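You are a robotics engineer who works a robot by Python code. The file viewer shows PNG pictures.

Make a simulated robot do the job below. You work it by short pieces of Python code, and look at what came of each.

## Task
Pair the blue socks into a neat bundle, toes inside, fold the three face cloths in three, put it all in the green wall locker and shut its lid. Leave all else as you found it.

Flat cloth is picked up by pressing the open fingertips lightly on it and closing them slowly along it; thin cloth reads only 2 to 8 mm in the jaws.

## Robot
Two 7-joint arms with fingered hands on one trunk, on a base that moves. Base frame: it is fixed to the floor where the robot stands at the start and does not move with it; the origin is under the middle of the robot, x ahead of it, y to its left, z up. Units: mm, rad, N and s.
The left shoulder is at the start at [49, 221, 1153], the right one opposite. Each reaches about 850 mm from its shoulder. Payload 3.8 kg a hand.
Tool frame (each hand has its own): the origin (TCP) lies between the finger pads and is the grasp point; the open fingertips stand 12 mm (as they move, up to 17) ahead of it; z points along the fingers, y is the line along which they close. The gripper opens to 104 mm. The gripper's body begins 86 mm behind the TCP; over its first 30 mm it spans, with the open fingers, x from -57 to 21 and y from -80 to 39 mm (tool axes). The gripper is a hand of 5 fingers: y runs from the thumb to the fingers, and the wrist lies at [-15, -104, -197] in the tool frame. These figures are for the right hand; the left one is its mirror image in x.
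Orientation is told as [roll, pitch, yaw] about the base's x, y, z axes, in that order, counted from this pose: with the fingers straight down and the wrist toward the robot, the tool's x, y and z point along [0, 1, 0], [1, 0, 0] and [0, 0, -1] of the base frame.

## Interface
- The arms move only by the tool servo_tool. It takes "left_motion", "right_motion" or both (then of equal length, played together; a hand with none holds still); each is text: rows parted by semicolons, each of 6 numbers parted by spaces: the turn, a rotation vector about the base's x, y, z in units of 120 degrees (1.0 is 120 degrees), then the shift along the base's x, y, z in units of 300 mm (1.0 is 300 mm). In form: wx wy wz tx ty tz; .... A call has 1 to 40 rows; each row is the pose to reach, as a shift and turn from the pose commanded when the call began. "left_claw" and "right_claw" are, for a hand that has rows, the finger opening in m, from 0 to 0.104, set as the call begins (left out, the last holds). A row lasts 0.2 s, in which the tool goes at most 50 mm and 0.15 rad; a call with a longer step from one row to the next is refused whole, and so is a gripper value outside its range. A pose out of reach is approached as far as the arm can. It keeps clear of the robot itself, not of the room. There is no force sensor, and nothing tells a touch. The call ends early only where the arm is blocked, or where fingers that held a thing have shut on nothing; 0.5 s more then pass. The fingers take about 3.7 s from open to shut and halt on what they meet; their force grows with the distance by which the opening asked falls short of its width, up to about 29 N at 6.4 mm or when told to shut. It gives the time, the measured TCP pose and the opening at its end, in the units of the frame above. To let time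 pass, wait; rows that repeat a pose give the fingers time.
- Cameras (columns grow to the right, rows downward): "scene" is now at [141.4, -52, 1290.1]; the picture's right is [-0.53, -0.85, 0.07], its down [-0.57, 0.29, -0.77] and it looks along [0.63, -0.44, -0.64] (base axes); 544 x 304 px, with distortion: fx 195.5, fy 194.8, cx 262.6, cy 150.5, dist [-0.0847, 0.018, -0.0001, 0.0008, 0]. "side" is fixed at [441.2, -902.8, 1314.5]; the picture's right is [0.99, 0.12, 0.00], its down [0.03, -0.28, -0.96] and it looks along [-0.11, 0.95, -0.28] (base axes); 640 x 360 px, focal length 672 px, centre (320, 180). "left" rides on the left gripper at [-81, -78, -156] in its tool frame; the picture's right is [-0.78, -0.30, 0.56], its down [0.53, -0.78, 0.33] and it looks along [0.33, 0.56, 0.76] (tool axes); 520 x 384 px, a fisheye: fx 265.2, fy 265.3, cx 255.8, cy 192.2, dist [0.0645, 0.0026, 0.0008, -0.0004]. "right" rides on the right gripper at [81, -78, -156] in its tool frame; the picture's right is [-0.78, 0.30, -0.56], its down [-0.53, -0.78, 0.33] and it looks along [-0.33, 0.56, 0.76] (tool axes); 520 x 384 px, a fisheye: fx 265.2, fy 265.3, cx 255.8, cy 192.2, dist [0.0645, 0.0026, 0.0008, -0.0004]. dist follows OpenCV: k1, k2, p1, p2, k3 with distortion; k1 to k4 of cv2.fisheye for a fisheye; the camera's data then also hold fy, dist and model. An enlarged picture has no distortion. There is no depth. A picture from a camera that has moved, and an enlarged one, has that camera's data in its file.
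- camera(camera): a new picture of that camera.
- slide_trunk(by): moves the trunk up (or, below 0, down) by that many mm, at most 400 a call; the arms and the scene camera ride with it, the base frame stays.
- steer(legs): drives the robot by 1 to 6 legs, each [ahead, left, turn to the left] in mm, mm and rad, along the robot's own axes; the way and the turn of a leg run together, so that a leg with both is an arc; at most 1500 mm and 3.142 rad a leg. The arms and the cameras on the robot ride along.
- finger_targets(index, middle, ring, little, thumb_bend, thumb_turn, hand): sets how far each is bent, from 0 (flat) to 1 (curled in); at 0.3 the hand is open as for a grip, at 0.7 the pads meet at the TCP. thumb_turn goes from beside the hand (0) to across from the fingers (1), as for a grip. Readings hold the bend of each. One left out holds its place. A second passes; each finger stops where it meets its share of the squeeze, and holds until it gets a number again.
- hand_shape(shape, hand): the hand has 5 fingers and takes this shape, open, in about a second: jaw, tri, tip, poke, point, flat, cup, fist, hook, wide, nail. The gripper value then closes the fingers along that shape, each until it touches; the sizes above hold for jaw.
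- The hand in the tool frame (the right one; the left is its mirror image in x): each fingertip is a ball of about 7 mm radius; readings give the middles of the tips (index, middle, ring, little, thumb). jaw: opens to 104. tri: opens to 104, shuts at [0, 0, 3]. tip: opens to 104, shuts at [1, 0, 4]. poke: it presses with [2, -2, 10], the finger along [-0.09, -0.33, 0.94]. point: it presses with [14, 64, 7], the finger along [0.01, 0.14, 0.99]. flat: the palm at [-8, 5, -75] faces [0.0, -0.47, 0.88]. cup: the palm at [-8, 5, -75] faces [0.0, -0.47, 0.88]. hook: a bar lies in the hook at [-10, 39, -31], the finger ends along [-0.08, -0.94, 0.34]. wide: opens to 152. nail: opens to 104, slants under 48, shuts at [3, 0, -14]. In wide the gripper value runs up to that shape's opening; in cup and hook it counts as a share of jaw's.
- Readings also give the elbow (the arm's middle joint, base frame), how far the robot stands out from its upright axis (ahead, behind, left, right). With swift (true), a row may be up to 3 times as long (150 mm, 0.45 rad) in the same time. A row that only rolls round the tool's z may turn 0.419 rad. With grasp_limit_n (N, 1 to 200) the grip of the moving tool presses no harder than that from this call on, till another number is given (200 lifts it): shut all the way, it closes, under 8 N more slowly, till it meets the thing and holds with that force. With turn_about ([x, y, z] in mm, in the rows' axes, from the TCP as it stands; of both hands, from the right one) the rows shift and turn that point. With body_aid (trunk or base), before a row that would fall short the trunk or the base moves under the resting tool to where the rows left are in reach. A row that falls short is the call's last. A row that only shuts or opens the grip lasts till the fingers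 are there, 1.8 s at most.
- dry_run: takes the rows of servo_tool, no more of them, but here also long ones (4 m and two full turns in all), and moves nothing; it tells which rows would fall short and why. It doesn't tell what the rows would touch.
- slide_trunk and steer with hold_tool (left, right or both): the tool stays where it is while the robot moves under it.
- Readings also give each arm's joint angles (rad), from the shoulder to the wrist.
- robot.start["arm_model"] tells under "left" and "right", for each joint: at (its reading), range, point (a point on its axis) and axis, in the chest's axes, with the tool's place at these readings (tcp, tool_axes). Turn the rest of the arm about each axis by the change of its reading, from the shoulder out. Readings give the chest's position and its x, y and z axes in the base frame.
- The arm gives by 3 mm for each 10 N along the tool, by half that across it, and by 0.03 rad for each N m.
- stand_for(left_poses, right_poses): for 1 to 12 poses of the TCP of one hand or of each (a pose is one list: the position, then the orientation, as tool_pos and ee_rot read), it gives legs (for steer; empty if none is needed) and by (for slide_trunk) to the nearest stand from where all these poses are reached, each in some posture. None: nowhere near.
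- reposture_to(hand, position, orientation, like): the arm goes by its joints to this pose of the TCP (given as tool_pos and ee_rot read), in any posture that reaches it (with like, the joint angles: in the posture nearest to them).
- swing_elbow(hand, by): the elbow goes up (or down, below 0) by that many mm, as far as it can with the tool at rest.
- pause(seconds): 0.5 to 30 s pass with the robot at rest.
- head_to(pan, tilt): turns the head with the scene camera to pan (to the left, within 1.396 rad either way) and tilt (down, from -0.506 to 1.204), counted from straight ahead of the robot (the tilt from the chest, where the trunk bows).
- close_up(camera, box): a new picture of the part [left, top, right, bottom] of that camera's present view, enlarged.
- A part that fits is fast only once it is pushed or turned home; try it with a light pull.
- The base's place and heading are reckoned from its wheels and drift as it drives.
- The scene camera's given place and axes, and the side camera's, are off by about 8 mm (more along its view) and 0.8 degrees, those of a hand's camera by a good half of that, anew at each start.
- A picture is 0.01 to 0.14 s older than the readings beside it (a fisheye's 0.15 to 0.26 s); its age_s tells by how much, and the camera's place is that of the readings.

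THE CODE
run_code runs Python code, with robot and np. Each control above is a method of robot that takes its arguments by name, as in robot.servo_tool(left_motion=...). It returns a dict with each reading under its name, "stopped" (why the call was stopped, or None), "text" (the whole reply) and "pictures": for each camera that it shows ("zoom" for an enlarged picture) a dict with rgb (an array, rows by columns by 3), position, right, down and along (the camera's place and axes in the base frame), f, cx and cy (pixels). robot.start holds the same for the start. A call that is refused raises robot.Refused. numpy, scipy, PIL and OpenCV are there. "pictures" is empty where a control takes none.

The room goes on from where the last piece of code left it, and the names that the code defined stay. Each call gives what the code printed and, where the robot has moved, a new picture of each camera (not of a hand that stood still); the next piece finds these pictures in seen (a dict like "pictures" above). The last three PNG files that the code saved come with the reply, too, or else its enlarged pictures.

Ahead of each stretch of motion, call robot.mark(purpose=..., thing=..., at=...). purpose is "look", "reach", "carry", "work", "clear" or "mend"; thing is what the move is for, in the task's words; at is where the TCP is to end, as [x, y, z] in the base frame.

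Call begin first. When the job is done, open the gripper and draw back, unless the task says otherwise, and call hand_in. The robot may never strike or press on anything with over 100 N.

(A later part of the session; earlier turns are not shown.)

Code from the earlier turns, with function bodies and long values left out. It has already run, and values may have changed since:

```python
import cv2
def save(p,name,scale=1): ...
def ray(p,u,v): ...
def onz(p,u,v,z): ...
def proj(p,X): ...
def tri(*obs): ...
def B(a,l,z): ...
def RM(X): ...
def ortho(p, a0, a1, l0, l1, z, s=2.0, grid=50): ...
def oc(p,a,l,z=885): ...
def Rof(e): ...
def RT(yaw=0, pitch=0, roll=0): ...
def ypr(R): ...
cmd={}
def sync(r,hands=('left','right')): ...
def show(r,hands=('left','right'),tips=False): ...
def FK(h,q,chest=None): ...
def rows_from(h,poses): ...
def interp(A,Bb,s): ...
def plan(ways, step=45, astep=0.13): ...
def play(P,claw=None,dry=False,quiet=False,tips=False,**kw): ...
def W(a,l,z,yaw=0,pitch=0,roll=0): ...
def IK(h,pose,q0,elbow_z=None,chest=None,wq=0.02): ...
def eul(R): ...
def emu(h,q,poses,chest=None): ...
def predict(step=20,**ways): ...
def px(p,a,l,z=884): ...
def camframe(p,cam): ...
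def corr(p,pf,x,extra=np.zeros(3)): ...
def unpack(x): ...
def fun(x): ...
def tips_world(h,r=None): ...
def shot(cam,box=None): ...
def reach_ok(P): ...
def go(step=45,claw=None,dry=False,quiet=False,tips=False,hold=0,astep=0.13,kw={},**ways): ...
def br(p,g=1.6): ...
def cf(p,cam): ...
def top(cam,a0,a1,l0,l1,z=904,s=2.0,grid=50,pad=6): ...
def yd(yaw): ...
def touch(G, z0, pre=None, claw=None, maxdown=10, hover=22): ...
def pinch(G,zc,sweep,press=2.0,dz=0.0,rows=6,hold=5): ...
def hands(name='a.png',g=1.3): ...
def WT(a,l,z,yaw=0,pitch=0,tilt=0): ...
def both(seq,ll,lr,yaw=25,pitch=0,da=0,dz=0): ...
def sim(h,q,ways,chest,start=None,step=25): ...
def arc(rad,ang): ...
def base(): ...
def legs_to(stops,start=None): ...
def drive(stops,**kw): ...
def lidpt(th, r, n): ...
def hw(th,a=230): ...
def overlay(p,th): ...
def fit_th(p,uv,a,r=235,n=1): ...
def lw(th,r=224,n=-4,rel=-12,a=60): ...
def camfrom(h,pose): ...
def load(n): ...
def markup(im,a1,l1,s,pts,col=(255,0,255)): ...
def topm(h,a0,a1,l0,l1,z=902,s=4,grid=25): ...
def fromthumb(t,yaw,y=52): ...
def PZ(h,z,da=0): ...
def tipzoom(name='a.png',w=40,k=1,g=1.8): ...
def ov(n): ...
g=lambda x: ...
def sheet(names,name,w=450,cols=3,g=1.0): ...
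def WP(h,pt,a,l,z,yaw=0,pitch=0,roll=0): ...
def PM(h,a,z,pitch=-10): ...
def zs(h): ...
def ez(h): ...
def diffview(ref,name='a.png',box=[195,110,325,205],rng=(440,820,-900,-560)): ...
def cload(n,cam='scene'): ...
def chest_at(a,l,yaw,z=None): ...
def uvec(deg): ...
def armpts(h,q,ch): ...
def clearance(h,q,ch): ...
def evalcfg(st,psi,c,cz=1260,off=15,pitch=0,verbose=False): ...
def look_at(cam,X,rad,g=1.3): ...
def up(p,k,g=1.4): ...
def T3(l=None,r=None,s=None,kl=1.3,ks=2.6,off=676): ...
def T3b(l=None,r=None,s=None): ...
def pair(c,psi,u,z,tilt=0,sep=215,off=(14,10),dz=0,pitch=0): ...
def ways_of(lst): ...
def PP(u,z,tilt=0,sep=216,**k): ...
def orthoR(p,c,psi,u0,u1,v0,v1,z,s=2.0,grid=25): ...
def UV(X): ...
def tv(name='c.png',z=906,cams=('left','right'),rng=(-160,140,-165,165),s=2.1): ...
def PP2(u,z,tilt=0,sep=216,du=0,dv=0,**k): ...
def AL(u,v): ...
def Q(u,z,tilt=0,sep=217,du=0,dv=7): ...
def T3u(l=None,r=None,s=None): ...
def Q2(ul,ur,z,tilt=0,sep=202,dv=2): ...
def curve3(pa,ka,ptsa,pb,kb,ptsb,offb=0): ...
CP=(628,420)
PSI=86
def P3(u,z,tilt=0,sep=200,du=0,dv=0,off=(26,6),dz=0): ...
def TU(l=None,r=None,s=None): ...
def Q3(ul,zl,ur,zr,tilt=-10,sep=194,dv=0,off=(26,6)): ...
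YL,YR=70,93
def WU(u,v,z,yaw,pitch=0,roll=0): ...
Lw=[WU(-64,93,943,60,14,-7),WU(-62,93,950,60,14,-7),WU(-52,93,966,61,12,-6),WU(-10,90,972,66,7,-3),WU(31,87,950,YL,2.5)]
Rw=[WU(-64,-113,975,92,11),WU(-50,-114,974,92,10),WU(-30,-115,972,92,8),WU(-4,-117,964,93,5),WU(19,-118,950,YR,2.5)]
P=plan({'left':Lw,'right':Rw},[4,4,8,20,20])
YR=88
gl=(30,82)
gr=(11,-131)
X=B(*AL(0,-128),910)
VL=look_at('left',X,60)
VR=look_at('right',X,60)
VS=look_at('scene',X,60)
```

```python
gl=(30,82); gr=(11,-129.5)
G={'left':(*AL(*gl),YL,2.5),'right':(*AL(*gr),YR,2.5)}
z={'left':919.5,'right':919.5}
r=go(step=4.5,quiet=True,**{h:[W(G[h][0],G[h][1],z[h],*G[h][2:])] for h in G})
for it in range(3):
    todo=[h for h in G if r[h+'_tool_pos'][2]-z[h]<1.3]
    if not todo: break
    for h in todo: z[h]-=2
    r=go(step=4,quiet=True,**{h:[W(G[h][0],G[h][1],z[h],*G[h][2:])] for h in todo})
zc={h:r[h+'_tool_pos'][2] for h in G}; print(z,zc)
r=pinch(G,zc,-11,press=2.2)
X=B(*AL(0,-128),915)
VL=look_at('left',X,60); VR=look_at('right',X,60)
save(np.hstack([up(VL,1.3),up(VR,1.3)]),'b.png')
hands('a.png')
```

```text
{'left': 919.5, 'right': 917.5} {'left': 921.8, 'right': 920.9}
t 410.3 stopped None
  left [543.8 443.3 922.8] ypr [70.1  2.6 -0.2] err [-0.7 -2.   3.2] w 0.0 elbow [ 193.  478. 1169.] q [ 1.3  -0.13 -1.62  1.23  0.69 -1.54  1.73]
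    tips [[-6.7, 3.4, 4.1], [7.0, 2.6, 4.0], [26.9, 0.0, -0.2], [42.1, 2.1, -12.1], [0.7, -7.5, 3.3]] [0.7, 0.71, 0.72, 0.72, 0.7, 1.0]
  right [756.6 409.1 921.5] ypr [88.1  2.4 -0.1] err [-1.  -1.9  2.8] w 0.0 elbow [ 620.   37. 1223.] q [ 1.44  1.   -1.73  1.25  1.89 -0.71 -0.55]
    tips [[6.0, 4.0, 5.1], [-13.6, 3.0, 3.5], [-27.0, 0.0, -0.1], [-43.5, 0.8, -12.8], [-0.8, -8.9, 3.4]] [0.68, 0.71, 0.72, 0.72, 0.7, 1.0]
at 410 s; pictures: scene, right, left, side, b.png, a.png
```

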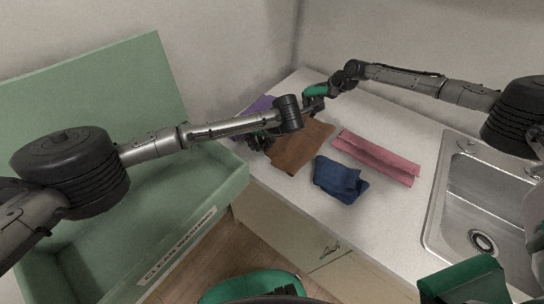

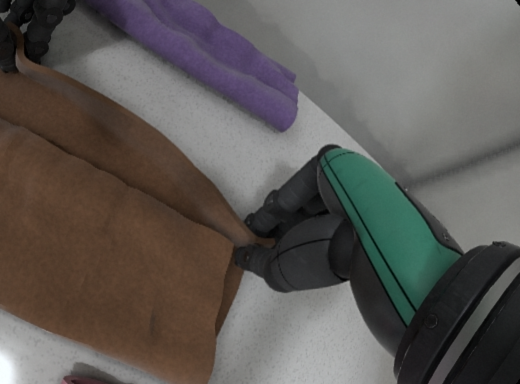

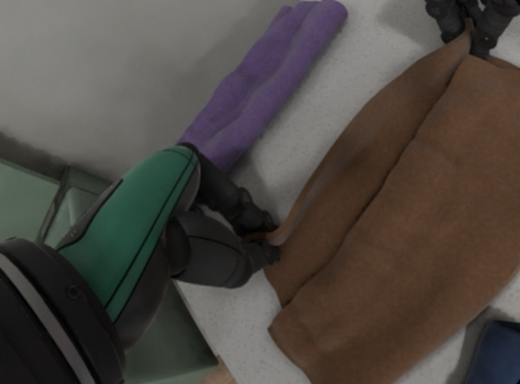

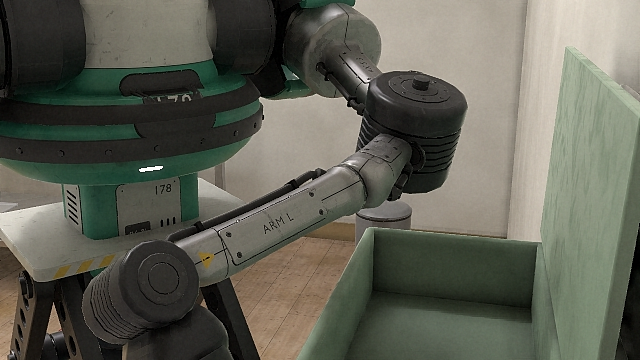

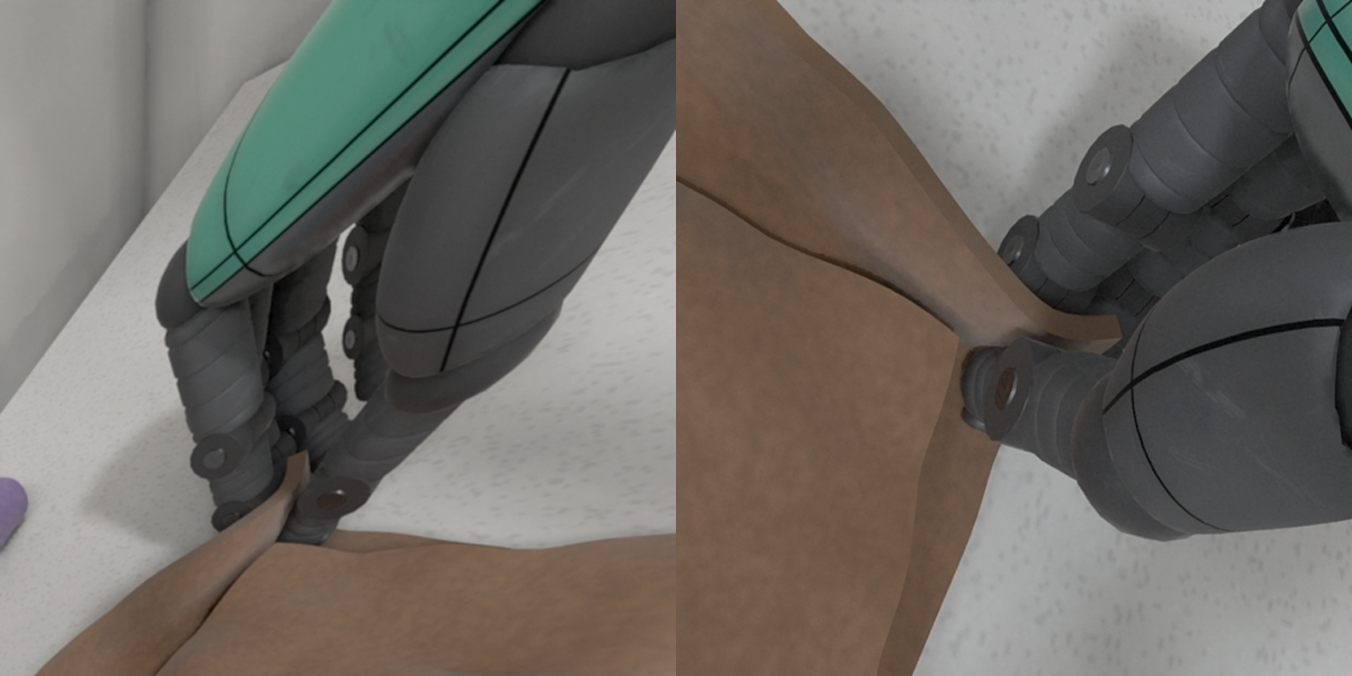

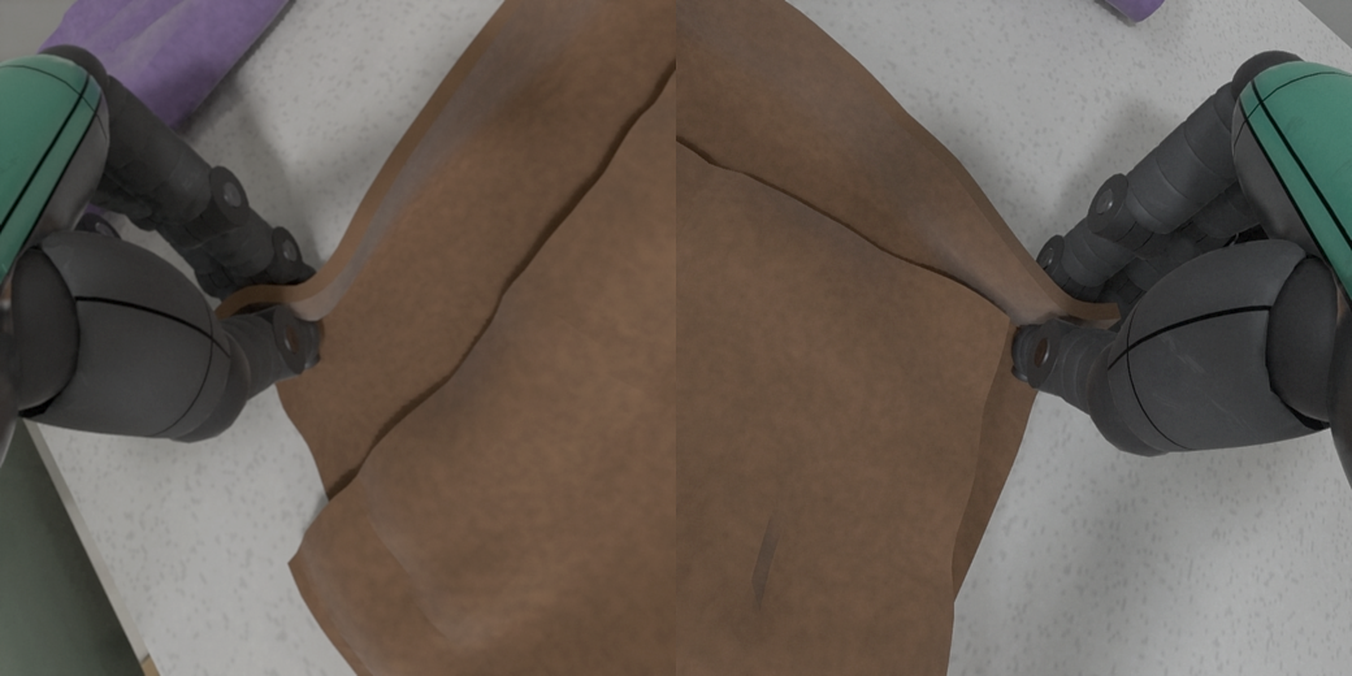

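```python
def Q4(u,z,tilt=-10,sep=214,du=0,dv=-10,off=(22,5),dz=0): return PP2(u,z,tilt,sep,du,dv,off=off,dz=dz)
print(UV(cmd['left'][0]),UV(cmd['right'][0]))
seq=[Q4(8,940,0,214,17,-22,(16,2)),Q4(0,1000,-4,214,10,-20,(18,3)),Q4(-15,1080,-9,214,4,-16,(20,4)),Q4(-35,1150,-13,214,0,-12),Q4(-62,1182,-15,214,0,-10)]
w=ways_of(seq); predict(**w)
robot.mark(purpose='mend',thing='brown face cloth (lift, to lay it out straight)',at=list(seq[-1]['right'][0]))
r=go(step=[10,25,28,26,18],tips=True,**w)
X=B(*AL(-60,-10),1010)
VL=look_at('left',X,190); VR=look_at('right',X,190); VS=look_at('scene',X,200)
save(np.hstack([up(VL,1.3),up(VR,1.3)]),'a.png'); save(up(VS,2.4),'b.png')
```

```text
[ 19.4  85.  919.6] [   0.  -129.9  918.7]
left end q [ 1.73 -0.28 -1.4   1.46  0.79 -2.03  1.63] elbow [ 225.  450. 1297.] min z 1173.0 l range 450.0 484.0 max q2 -0.13 q6 -2.03 q4 1.48
right end q [ 1.77  1.43 -1.5   1.65  2.01 -0.97 -0.52] elbow [ 598.  -82. 1272.] min z 1226.0 l range -82.0 33.0 max q2 1.43 q6 -0.97 q4 1.65
t 414.6 stopped None
  left [ 526.9  363.4 1181.7] ypr [ 63.4 -13.8   5.5] err [-0.  -1.5 -0.3] w 0.0 elbow [ 214.  442. 1360.] q [ 1.99 -0.26 -1.58  1.47  1.12 -1.85  1.78]
    tips [[-6.5, 4.6, 3.9], [7.0, 2.6, 4.0], [26.9, 0.0, -0.2], [42.1, 2.1, -12.1], [0.7, -7.5, 3.3]] [0.7, 0.71, 0.72, 0.72, 0.7, 1.0]
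  right [ 739.6  349.  1181.9] ypr [ 91.1 -14.7  -1.2] err [-0.8 -1.  -0.1] w 0.0 elbow [ 598.  -83. 1272.] q [ 1.78  1.43 -1.51  1.66  2.   -0.97 -0.52]
    tips [[7.2, 5.1, 5.3], [-12.4, 1.2, 4.4], [-27.0, 0.0, -0.1], [-43.5, 0.8, -12.8], [0.2, -8.1, 3.4]] [0.67, 0.71, 0.72, 0.72, 0.7, 1.0]
at 415 s; pictures: scene, right, left, side, a.png, b.png
```

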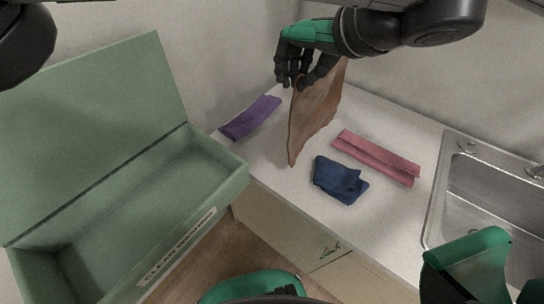

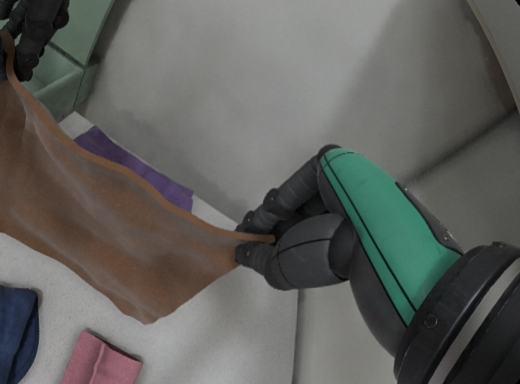

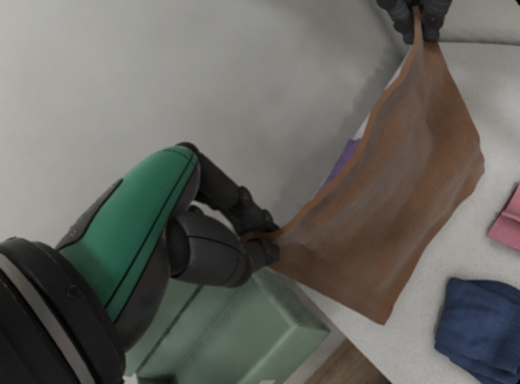

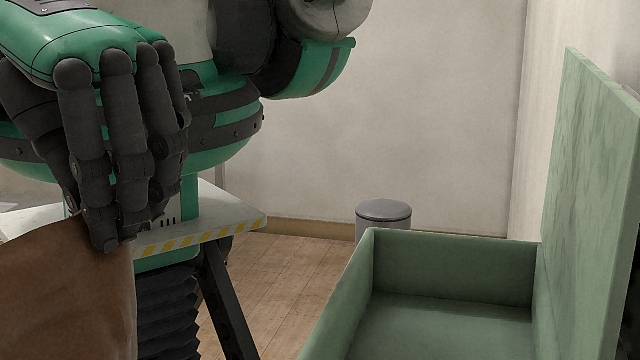

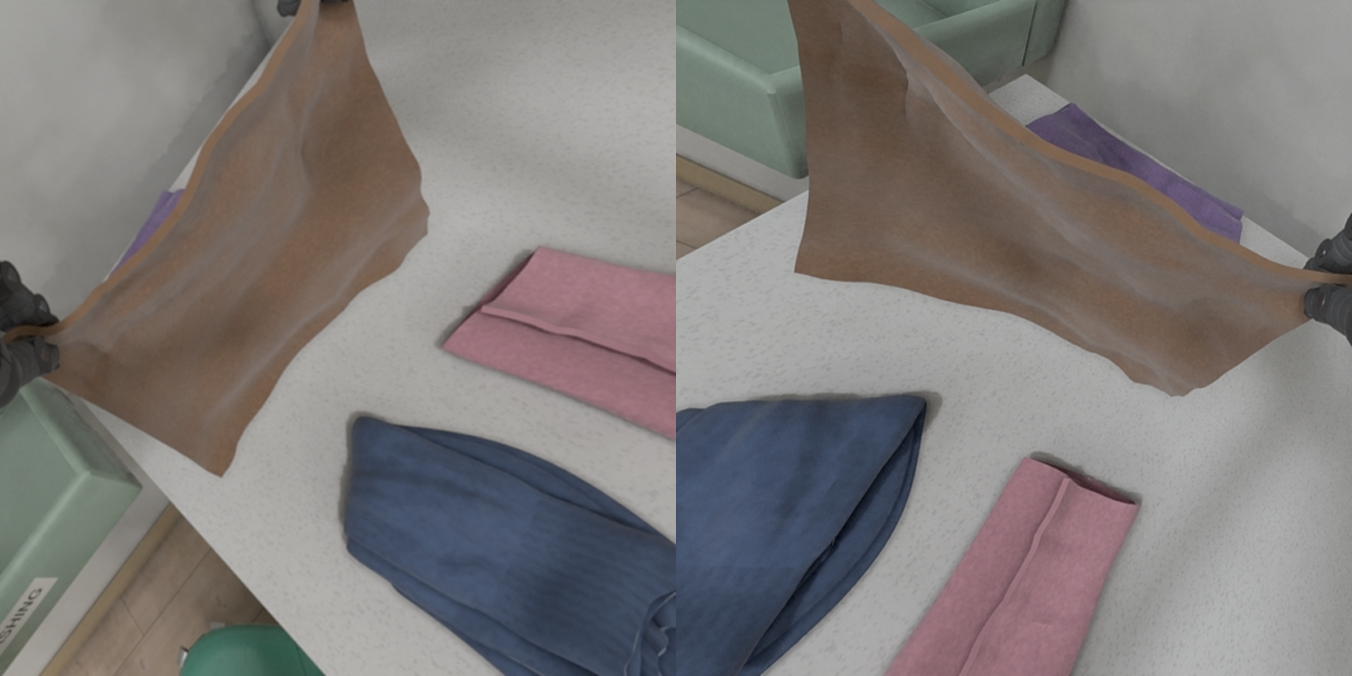

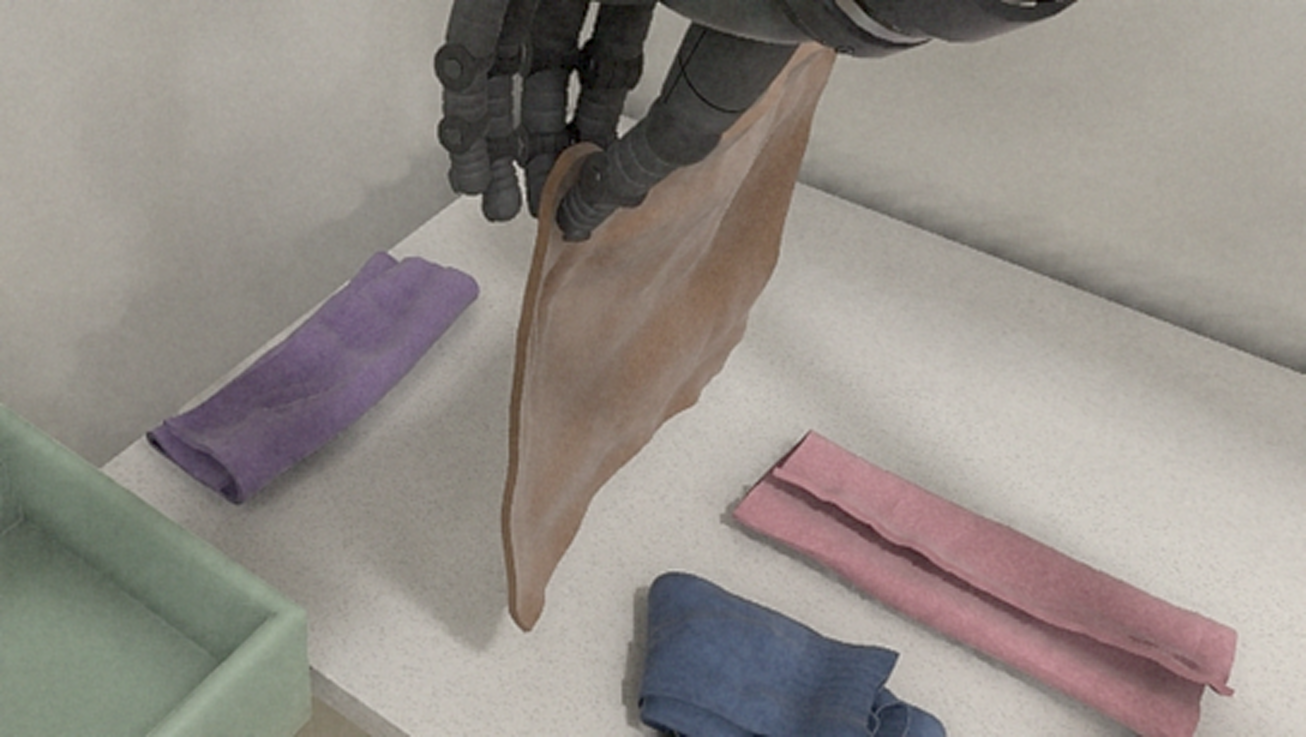

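```python
print('bl',TU((222,477),(794,271),(530,630)))
print('br',TU((428,232),(1176,397),(745,335)),TU((428,232),(1176,397)))
```

```text
bl (array([-98. , 114. , 953.4]), [5.8, 2.7, 3.3])
br (array([ -82.8, -117.2,  988.3]), [13.3, 8.3, 5.2]) (array([ -71.6, -131.2,  947.7]), [9.6, 9.6])
at 415 s; pictures: none, as the robot has not moved
```

```python
seq=[Q4(-70,1154,-14),Q4(-66,1136,-13),Q4(-42,1116,-12),Q4(-4,1082,-10),Q4(44,1032,-6),Q4(82,994,-3),Q4(102,976,-2)]
w=ways_of(seq); predict(**w)
robot.mark(purpose='work',thing='brown face cloth (lay it out)',at=list(seq[-1]['right'][0]))
r=go(step=[16,12,16,20,24,20,15],tips=True,**w)
tv('a.png',rng=(-160,140,-175,165),s=2.0)
X=B(*AL(0,-10),920)
VL=look_at('left',X,190); VR=look_at('right',X,190); VS=look_at('scene',X,200)
save(np.hstack([up(VL,1.3),up(VR,1.3)]),'b.png')
im=orthoR(VS,CP,PSI,-160,140,-175,165,906,2.0); save(np.hstack([im,cv2.resize(br(VS,1.3),(int(544*600/VS['rgb'].shape[0]),600))]),'c.png')
```

```text
left end q [ 1.63  0.02 -1.86  1.32  0.96 -1.32  1.67] elbow [ 172.  520. 1256.] min z 1256.0 l range 443.0 520.0 max q2 0.02 q6 -1.84 q4 1.52
right end q [ 1.5   0.72 -1.65  0.94  1.98 -0.79 -0.63] elbow [ 608.  121. 1228.] min z 1228.0 l range -90.0 121.0 max q2 1.46 q6 -0.95 q4 1.69
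t 419.4 stopped None
  left [537.8 526.6 975.8] ypr [64.  -1.8  0.8] err [-0.5 -1.9 -0.2] w 0.0 elbow [ 165.  524. 1220.] q [ 1.5   0.04 -1.68  1.33  0.8  -1.42  1.59]
    tips [[-6.5, 4.6, 3.9], [7.0, 2.6, 4.0], [26.9, 0.0, -0.2], [42.1, 2.1, -12.1], [0.7, -7.5, 3.3]] [0.7, 0.71, 0.72, 0.72, 0.7, 1.0]
  right [750.8 511.9 976.5] ypr [91.1 -1.9 -0.3] err [-1.  -1.7  0.5] w 0.0 elbow [ 609.  117. 1227.] q [ 1.49  0.73 -1.64  0.96  1.95 -0.8  -0.61]
    tips [[7.2, 5.1, 5.3], [-12.4, 1.2, 4.4], [-27.0, 0.0, -0.1], [-43.5, 0.8, -12.8], [0.7, -6.9, 2.4]] [0.67, 0.71, 0.72, 0.72, 0.7, 1.0]
at 420 s; pictures: scene, right, left, side, a.png, b.png, c.png
```

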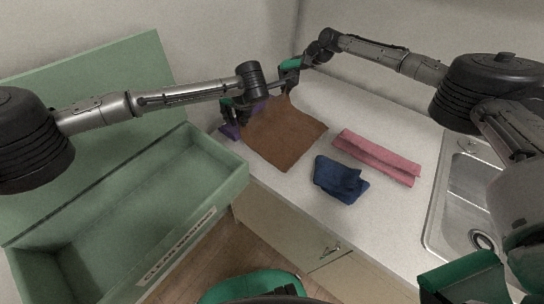

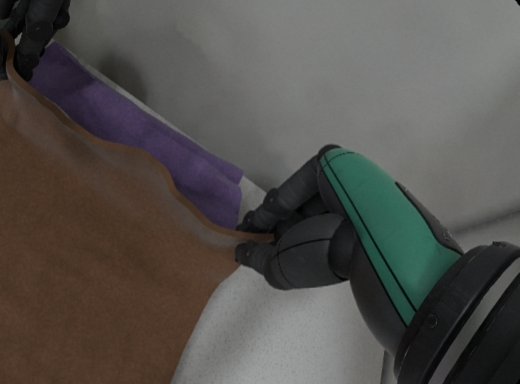

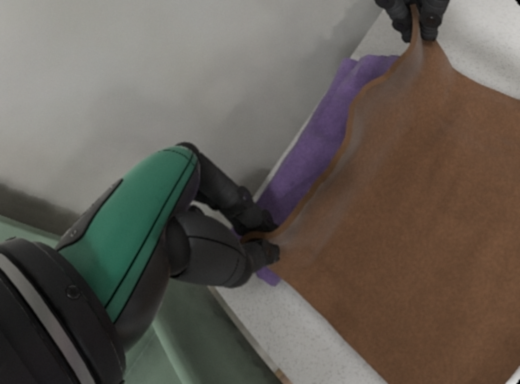

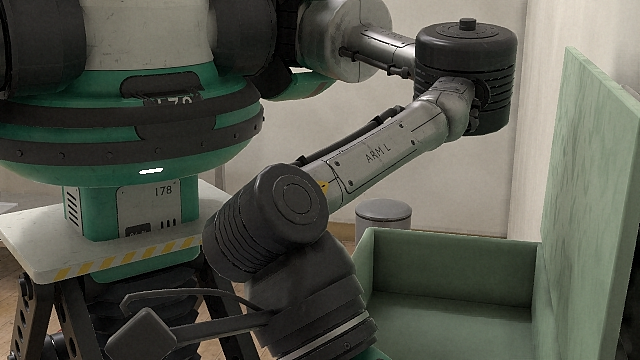

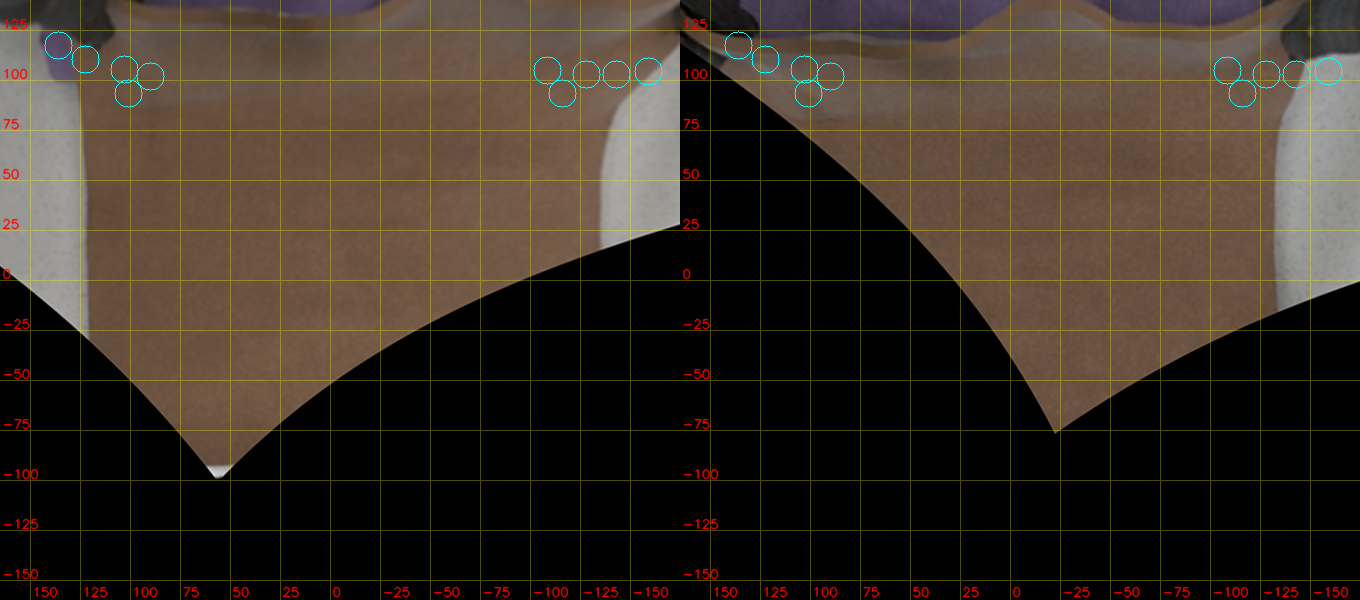

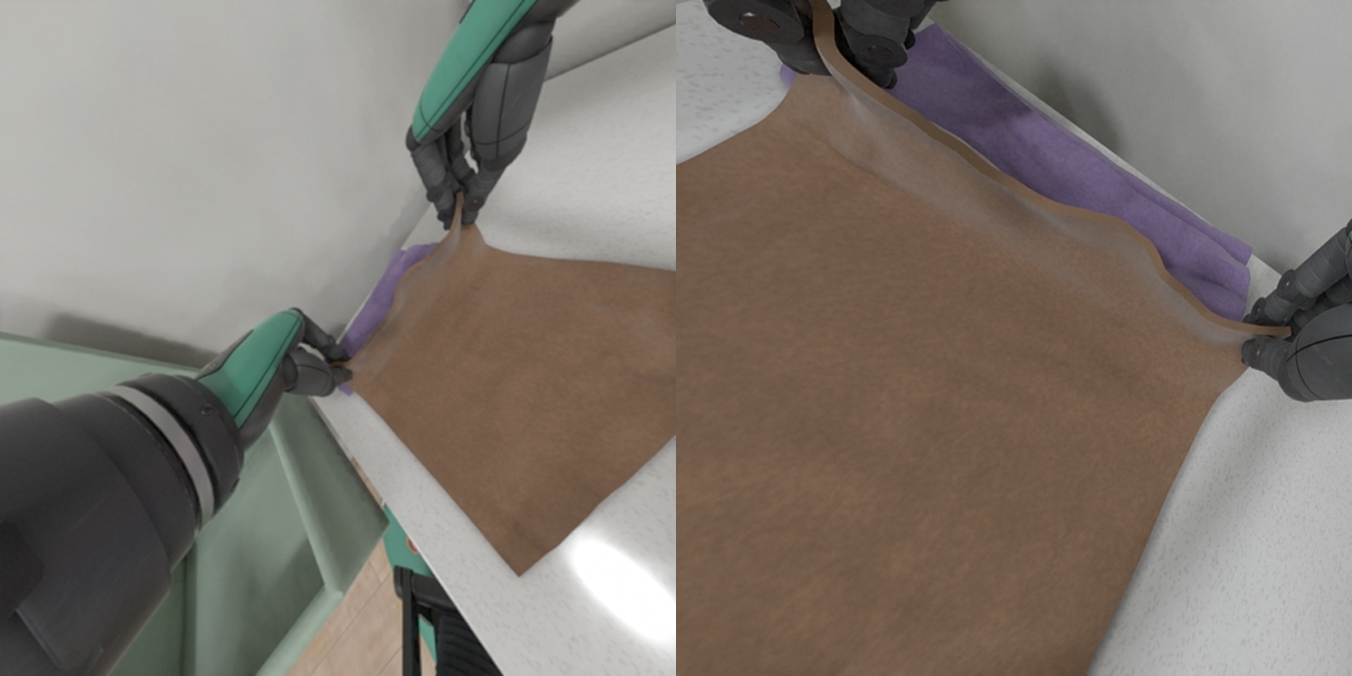

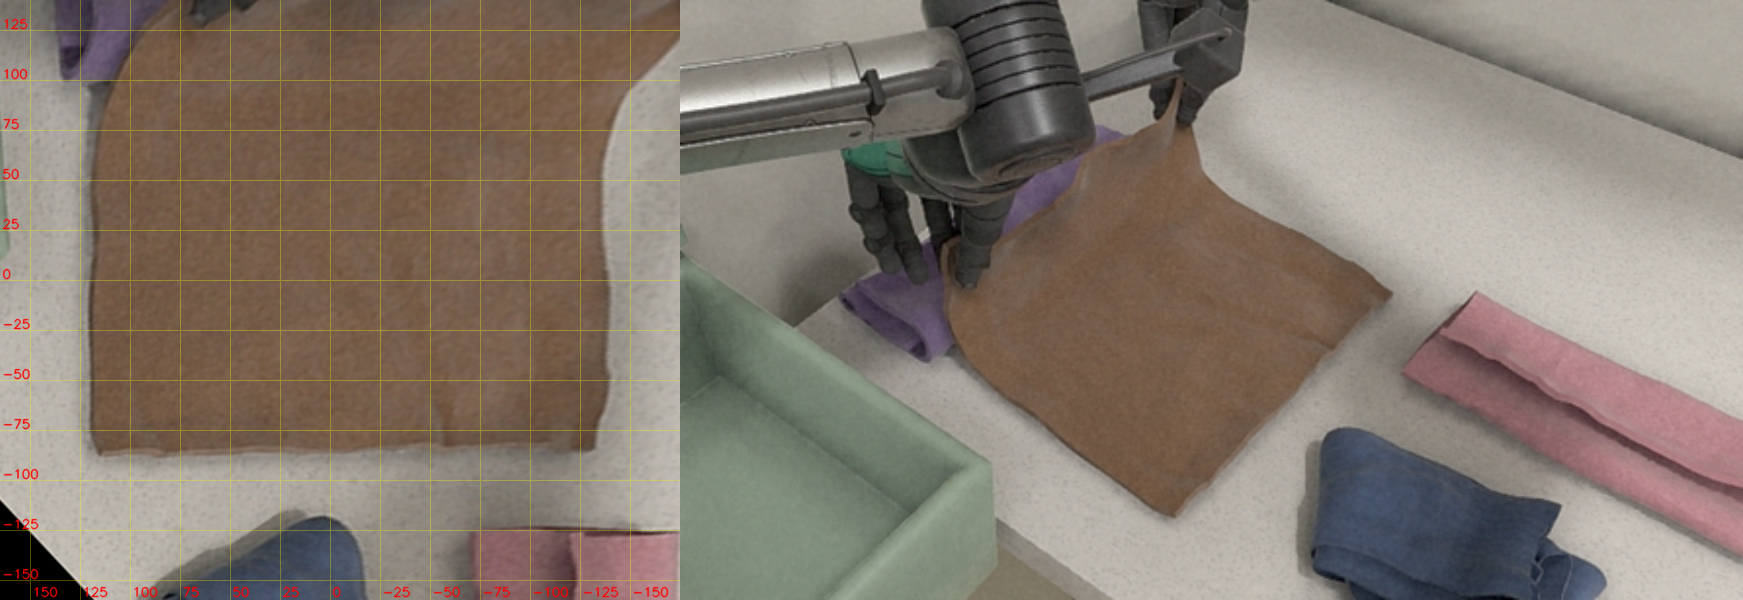

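```python
seq=[Q4(84,980,-4),Q4(60,970,-9),Q4(42,955,-14),Q4(28,940,-18)]
w=ways_of(seq); predict(**w)
robot.mark(purpose='work',thing='brown face cloth (first fold)',at=list(seq[-1]['right'][0]))
r=go(step=12,tips=True,**w)
tv('a.png',rng=(-130,140,-175,165),s=2.0)
X=B(*AL(0,-10),920)
VS=look_at('scene',X,200)
im=orthoR(VS,CP,PSI,-160,140,-175,165,906,2.0); save(np.hstack([im,cv2.resize(br(VS,1.3),(int(544*600/VS['rgb'].shape[0]),600))]),'c.png')
```

```text
left end q [ 1.45 -0.16 -1.88  1.37  0.58 -1.62  1.85] elbow [ 205.  478. 1202.] min z 1202.0 l range 478.0 519.0 max q2 0.02 q6 -1.62 q4 1.4
right end q [ 1.2   1.1  -1.47  1.35  2.2  -0.46 -0.96] elbow [ 615.    2. 1196.] min z 1196.0 l range 2.0 91.0 max q2 1.1 q6 -0.76 q4 1.35
t 422.2 stopped None
  left [533.1 452.6 940.5] ypr [ 62.9 -16.6   6.6] err [-0.1 -2.1  0.5] w 0.0 elbow [ 196.  478. 1176.] q [ 1.34 -0.14 -1.78  1.38  0.44 -1.67  1.78]
    tips [[-6.5, 4.6, 3.9], [7.0, 2.6, 4.0], [26.9, 0.0, -0.2], [42.1, 2.1, -12.1], [0.7, -7.5, 3.3]] [0.7, 0.71, 0.72, 0.72, 0.7, 1.0]
  right [745.8 438.5 939.8] ypr [ 91.4 -17.8  -1.5] err [-0.9 -1.2 -0.2] w 0.0 elbow [6.150e+02 1.000e+00 1.199e+03] q [ 1.21  1.1  -1.48  1.36  2.22 -0.46 -0.97]
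    tips [[7.0, 6.3, 4.8], [-12.4, 1.2, 4.4], [-27.0, 0.0, -0.1], [-43.5, 0.8, -12.8], [0.7, -6.9, 2.4]] [0.67, 0.71, 0.72, 0.72, 0.7, 1.0]
at 422 s; pictures: scene, right, left, side, a.png, c.png
```

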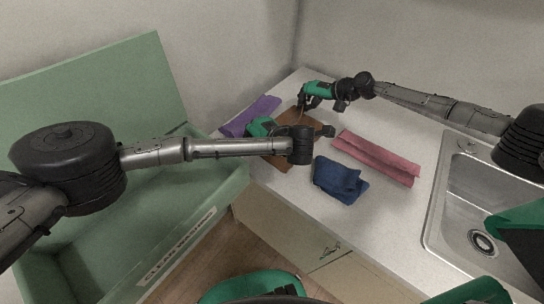

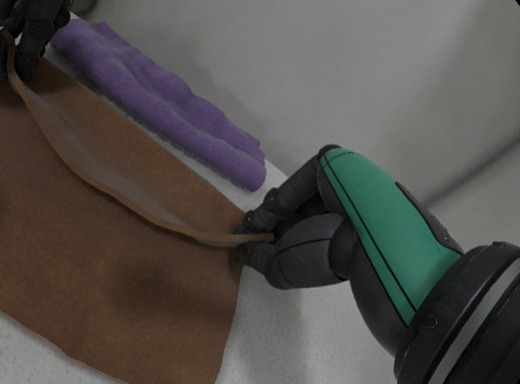

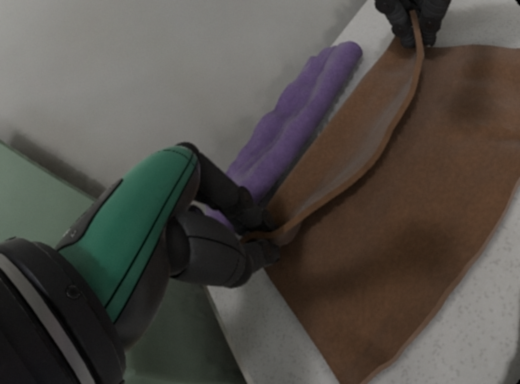

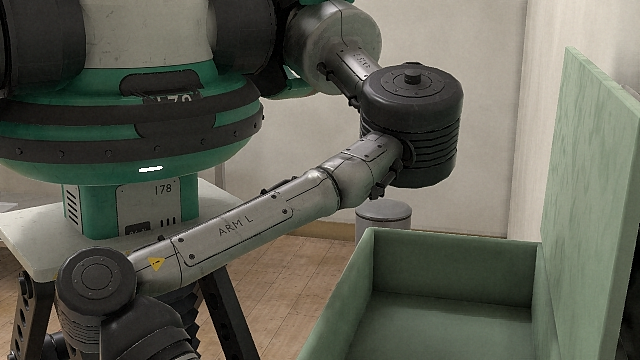

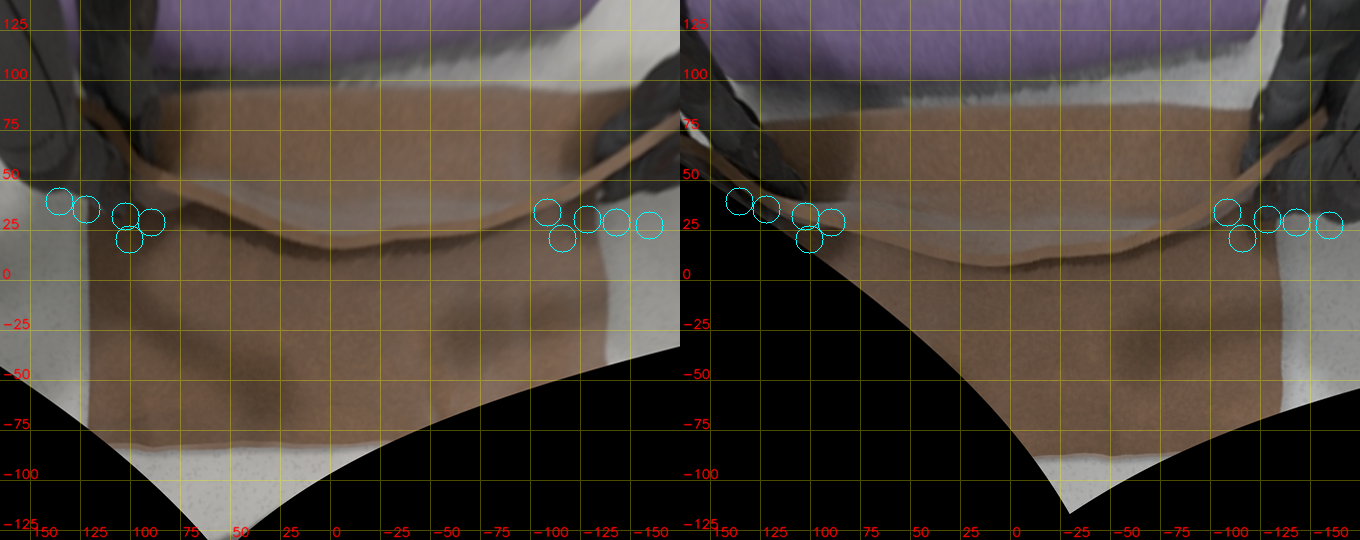

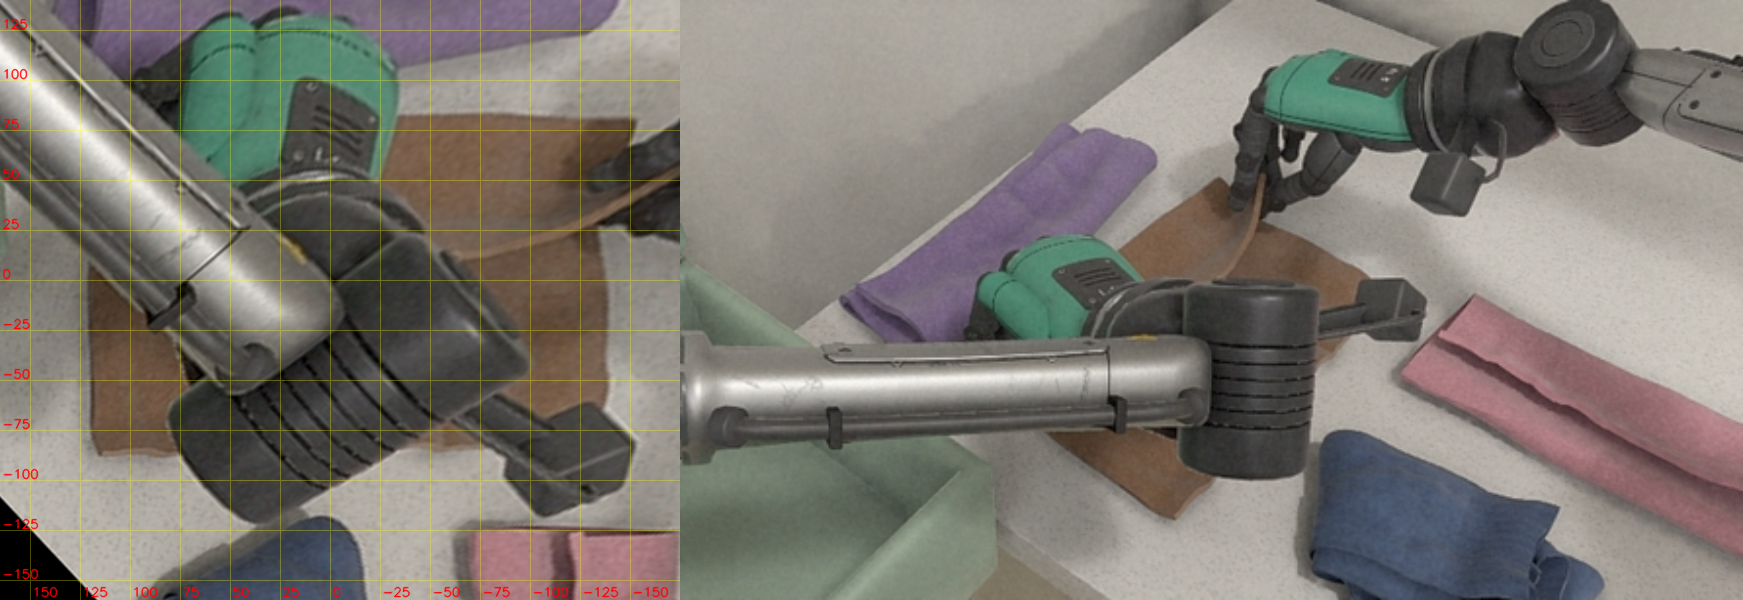

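```python
YL,YR=70,92
gl=(-67,99); gr=(-67,-114)
rel=[Q4(27,941,-18),Q4(25,945,-17),Q4(20,953,-15),Q4(8,968,-12),Q4(-30,968,-6,off=(19,6),dv=-8)]
w=ways_of(rel); w['left'].append(WU(*gl,942,YL,-1.5)); w['right'].append(WU(*gr,942,YR,-1.5))
predict(**w)
robot.mark(purpose='reach',thing='brown face cloth (near edge)',at=list(B(*AL(*gr),921)))
r=go(step=[1,2,4,8,20,20],claw=44,tips=True,**w)
tv('a.png',rng=(-140,130,-175,165),s=2.0)
```

```text
left end q [ 1.25 -0.21 -1.63  1.4   0.59 -1.76  1.88] elbow [ 206.  454. 1159.] min z 1159.0 l range 454.0 484.0 max q2 -0.12 q6 -1.76 q4 1.44
right end q [ 1.41  1.28 -1.67  1.54  1.93 -0.69 -0.66] elbow [ 611.  -43. 1234.] min z 1200.0 l range -43.0 1.0 max q2 1.28 q6 -0.69 q4 1.54
t 426.8 stopped None
  left [524.1 358.3 942.7] ypr [69.9 -1.6  0.1] err [-0.5 -1.8  0.7] w 45.1 elbow [ 202.  448. 1140.] q [ 1.18 -0.22 -1.56  1.41  0.48 -1.8   1.82]
    tips [[-6.4, 29.1, 4.0], [10.9, 29.7, 3.7], [27.7, 28.7, -0.6], [43.0, 32.1, -12.0], [-0.1, -29.6, 3.2]] [0.53, 0.53, 0.53, 0.53, 0.52, 1.0]
  right [735.6 343.4 942.4] ypr [91.9 -1.6  0. ] err [-1.5 -1.8  0.4] w 44.4 elbow [ 610.  -47. 1231.] q [ 1.37  1.3  -1.62  1.55  1.91 -0.7  -0.65]
    tips [[6.6, 28.8, 4.2], [-11.0, 29.6, 3.8], [-27.3, 29.3, -0.3], [-42.3, 31.7, -11.8], [-0.2, -30.2, 2.9]] [0.53, 0.53, 0.53, 0.53, 0.53, 1.0]
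at 427 s; pictures: scene, right, left, side, a.png
```

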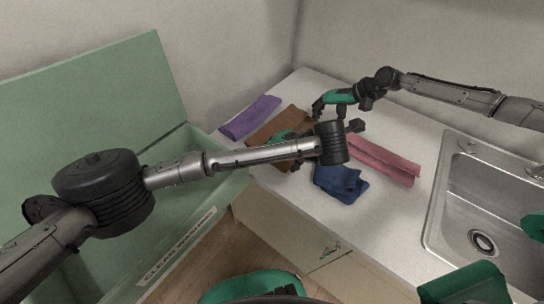

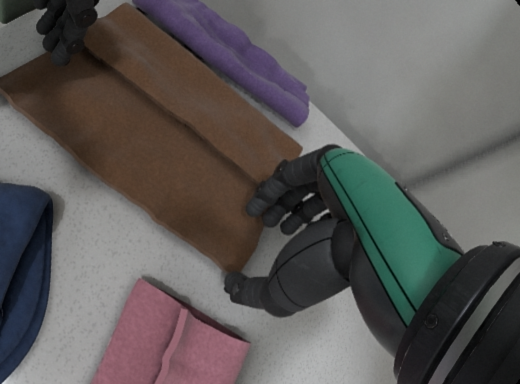

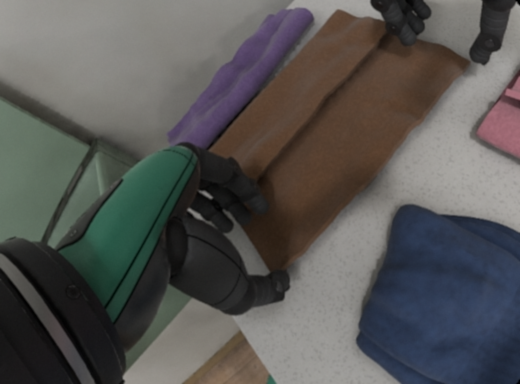

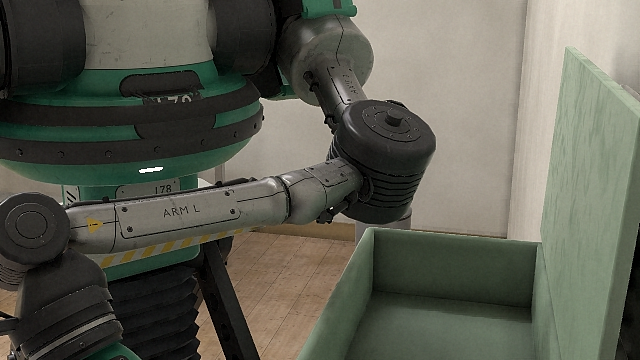

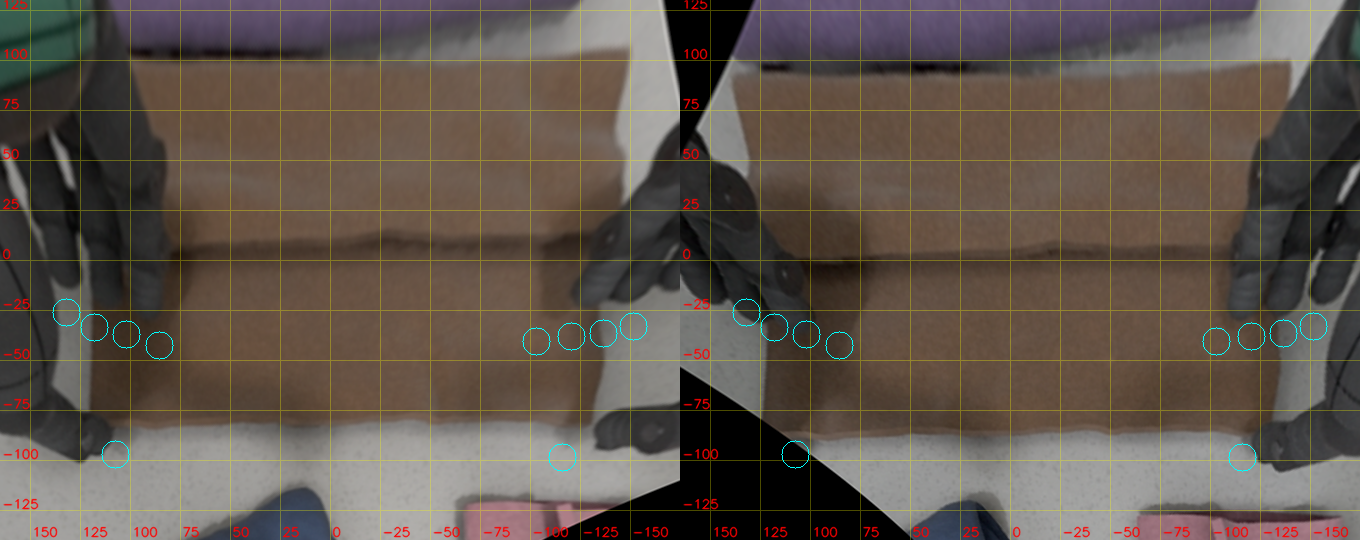

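```python
gl=(-63,98); gr=(-63,-111)
G={'left':(*AL(*gl),YL,-1.5),'right':(*AL(*gr),YR,-1.5)}
z={'left':919.5,'right':918.5}
r=go(step=[12,4.5],quiet=True,**{h:[W(G[h][0],G[h][1],928,*G[h][2:]),W(G[h][0],G[h][1],z[h],*G[h][2:])] for h in G})
for it in range(3):
    todo=[h for h in G if r[h+'_tool_pos'][2]-z[h]<1.3]
    if not todo: break
    for h in todo: z[h]-=2
    r=go(step=4,quiet=True,**{h:[W(G[h][0],G[h][1],z[h],*G[h][2:])] for h in todo})
zc={h:r[h+'_tool_pos'][2] for h in G}; print(z,zc)
r=pinch(G,zc,11,press=2.2)
hands('a.png')
tv('b.png',rng=(-140,130,-175,165),s=2.0)
```

```text
{'left': 919.5, 'right': 918.5} {'left': 921.8, 'right': 921.3}
t 431.0 stopped None
  left [529.6 372.6 923.2] ypr [69.9 -1.8 -0.1] err [-0.  -1.7  3.6] w 0.0 elbow [ 199.  447. 1134.] q [ 1.15 -0.2  -1.58  1.35  0.46 -1.74  1.8 ]
    tips [[-5.9, 5.0, 5.1], [14.2, 5.0, 4.0], [28.2, 0.3, 0.4], [42.7, 2.3, -11.9], [-1.0, -9.6, 4.1]] [0.68, 0.7, 0.72, 0.72, 0.7, 1.0]
  right [732.1 359.1 922.6] ypr [91.9 -1.8  0. ] err [-1.8 -1.3  3.5] w 0.0 elbow [ 614.  -29. 1226.] q [ 1.38  1.23 -1.68  1.5   1.93 -0.64 -0.66]
    tips [[6.5, 4.9, 5.0], [-9.5, 4.8, 3.9], [-27.9, -0.1, -0.4], [-42.8, 0.1, -12.0], [1.1, -9.1, 3.7]] [0.68, 0.71, 0.72, 0.72, 0.7, 1.0]
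at 431 s; pictures: scene, right, left, side, a.png, b.png
```

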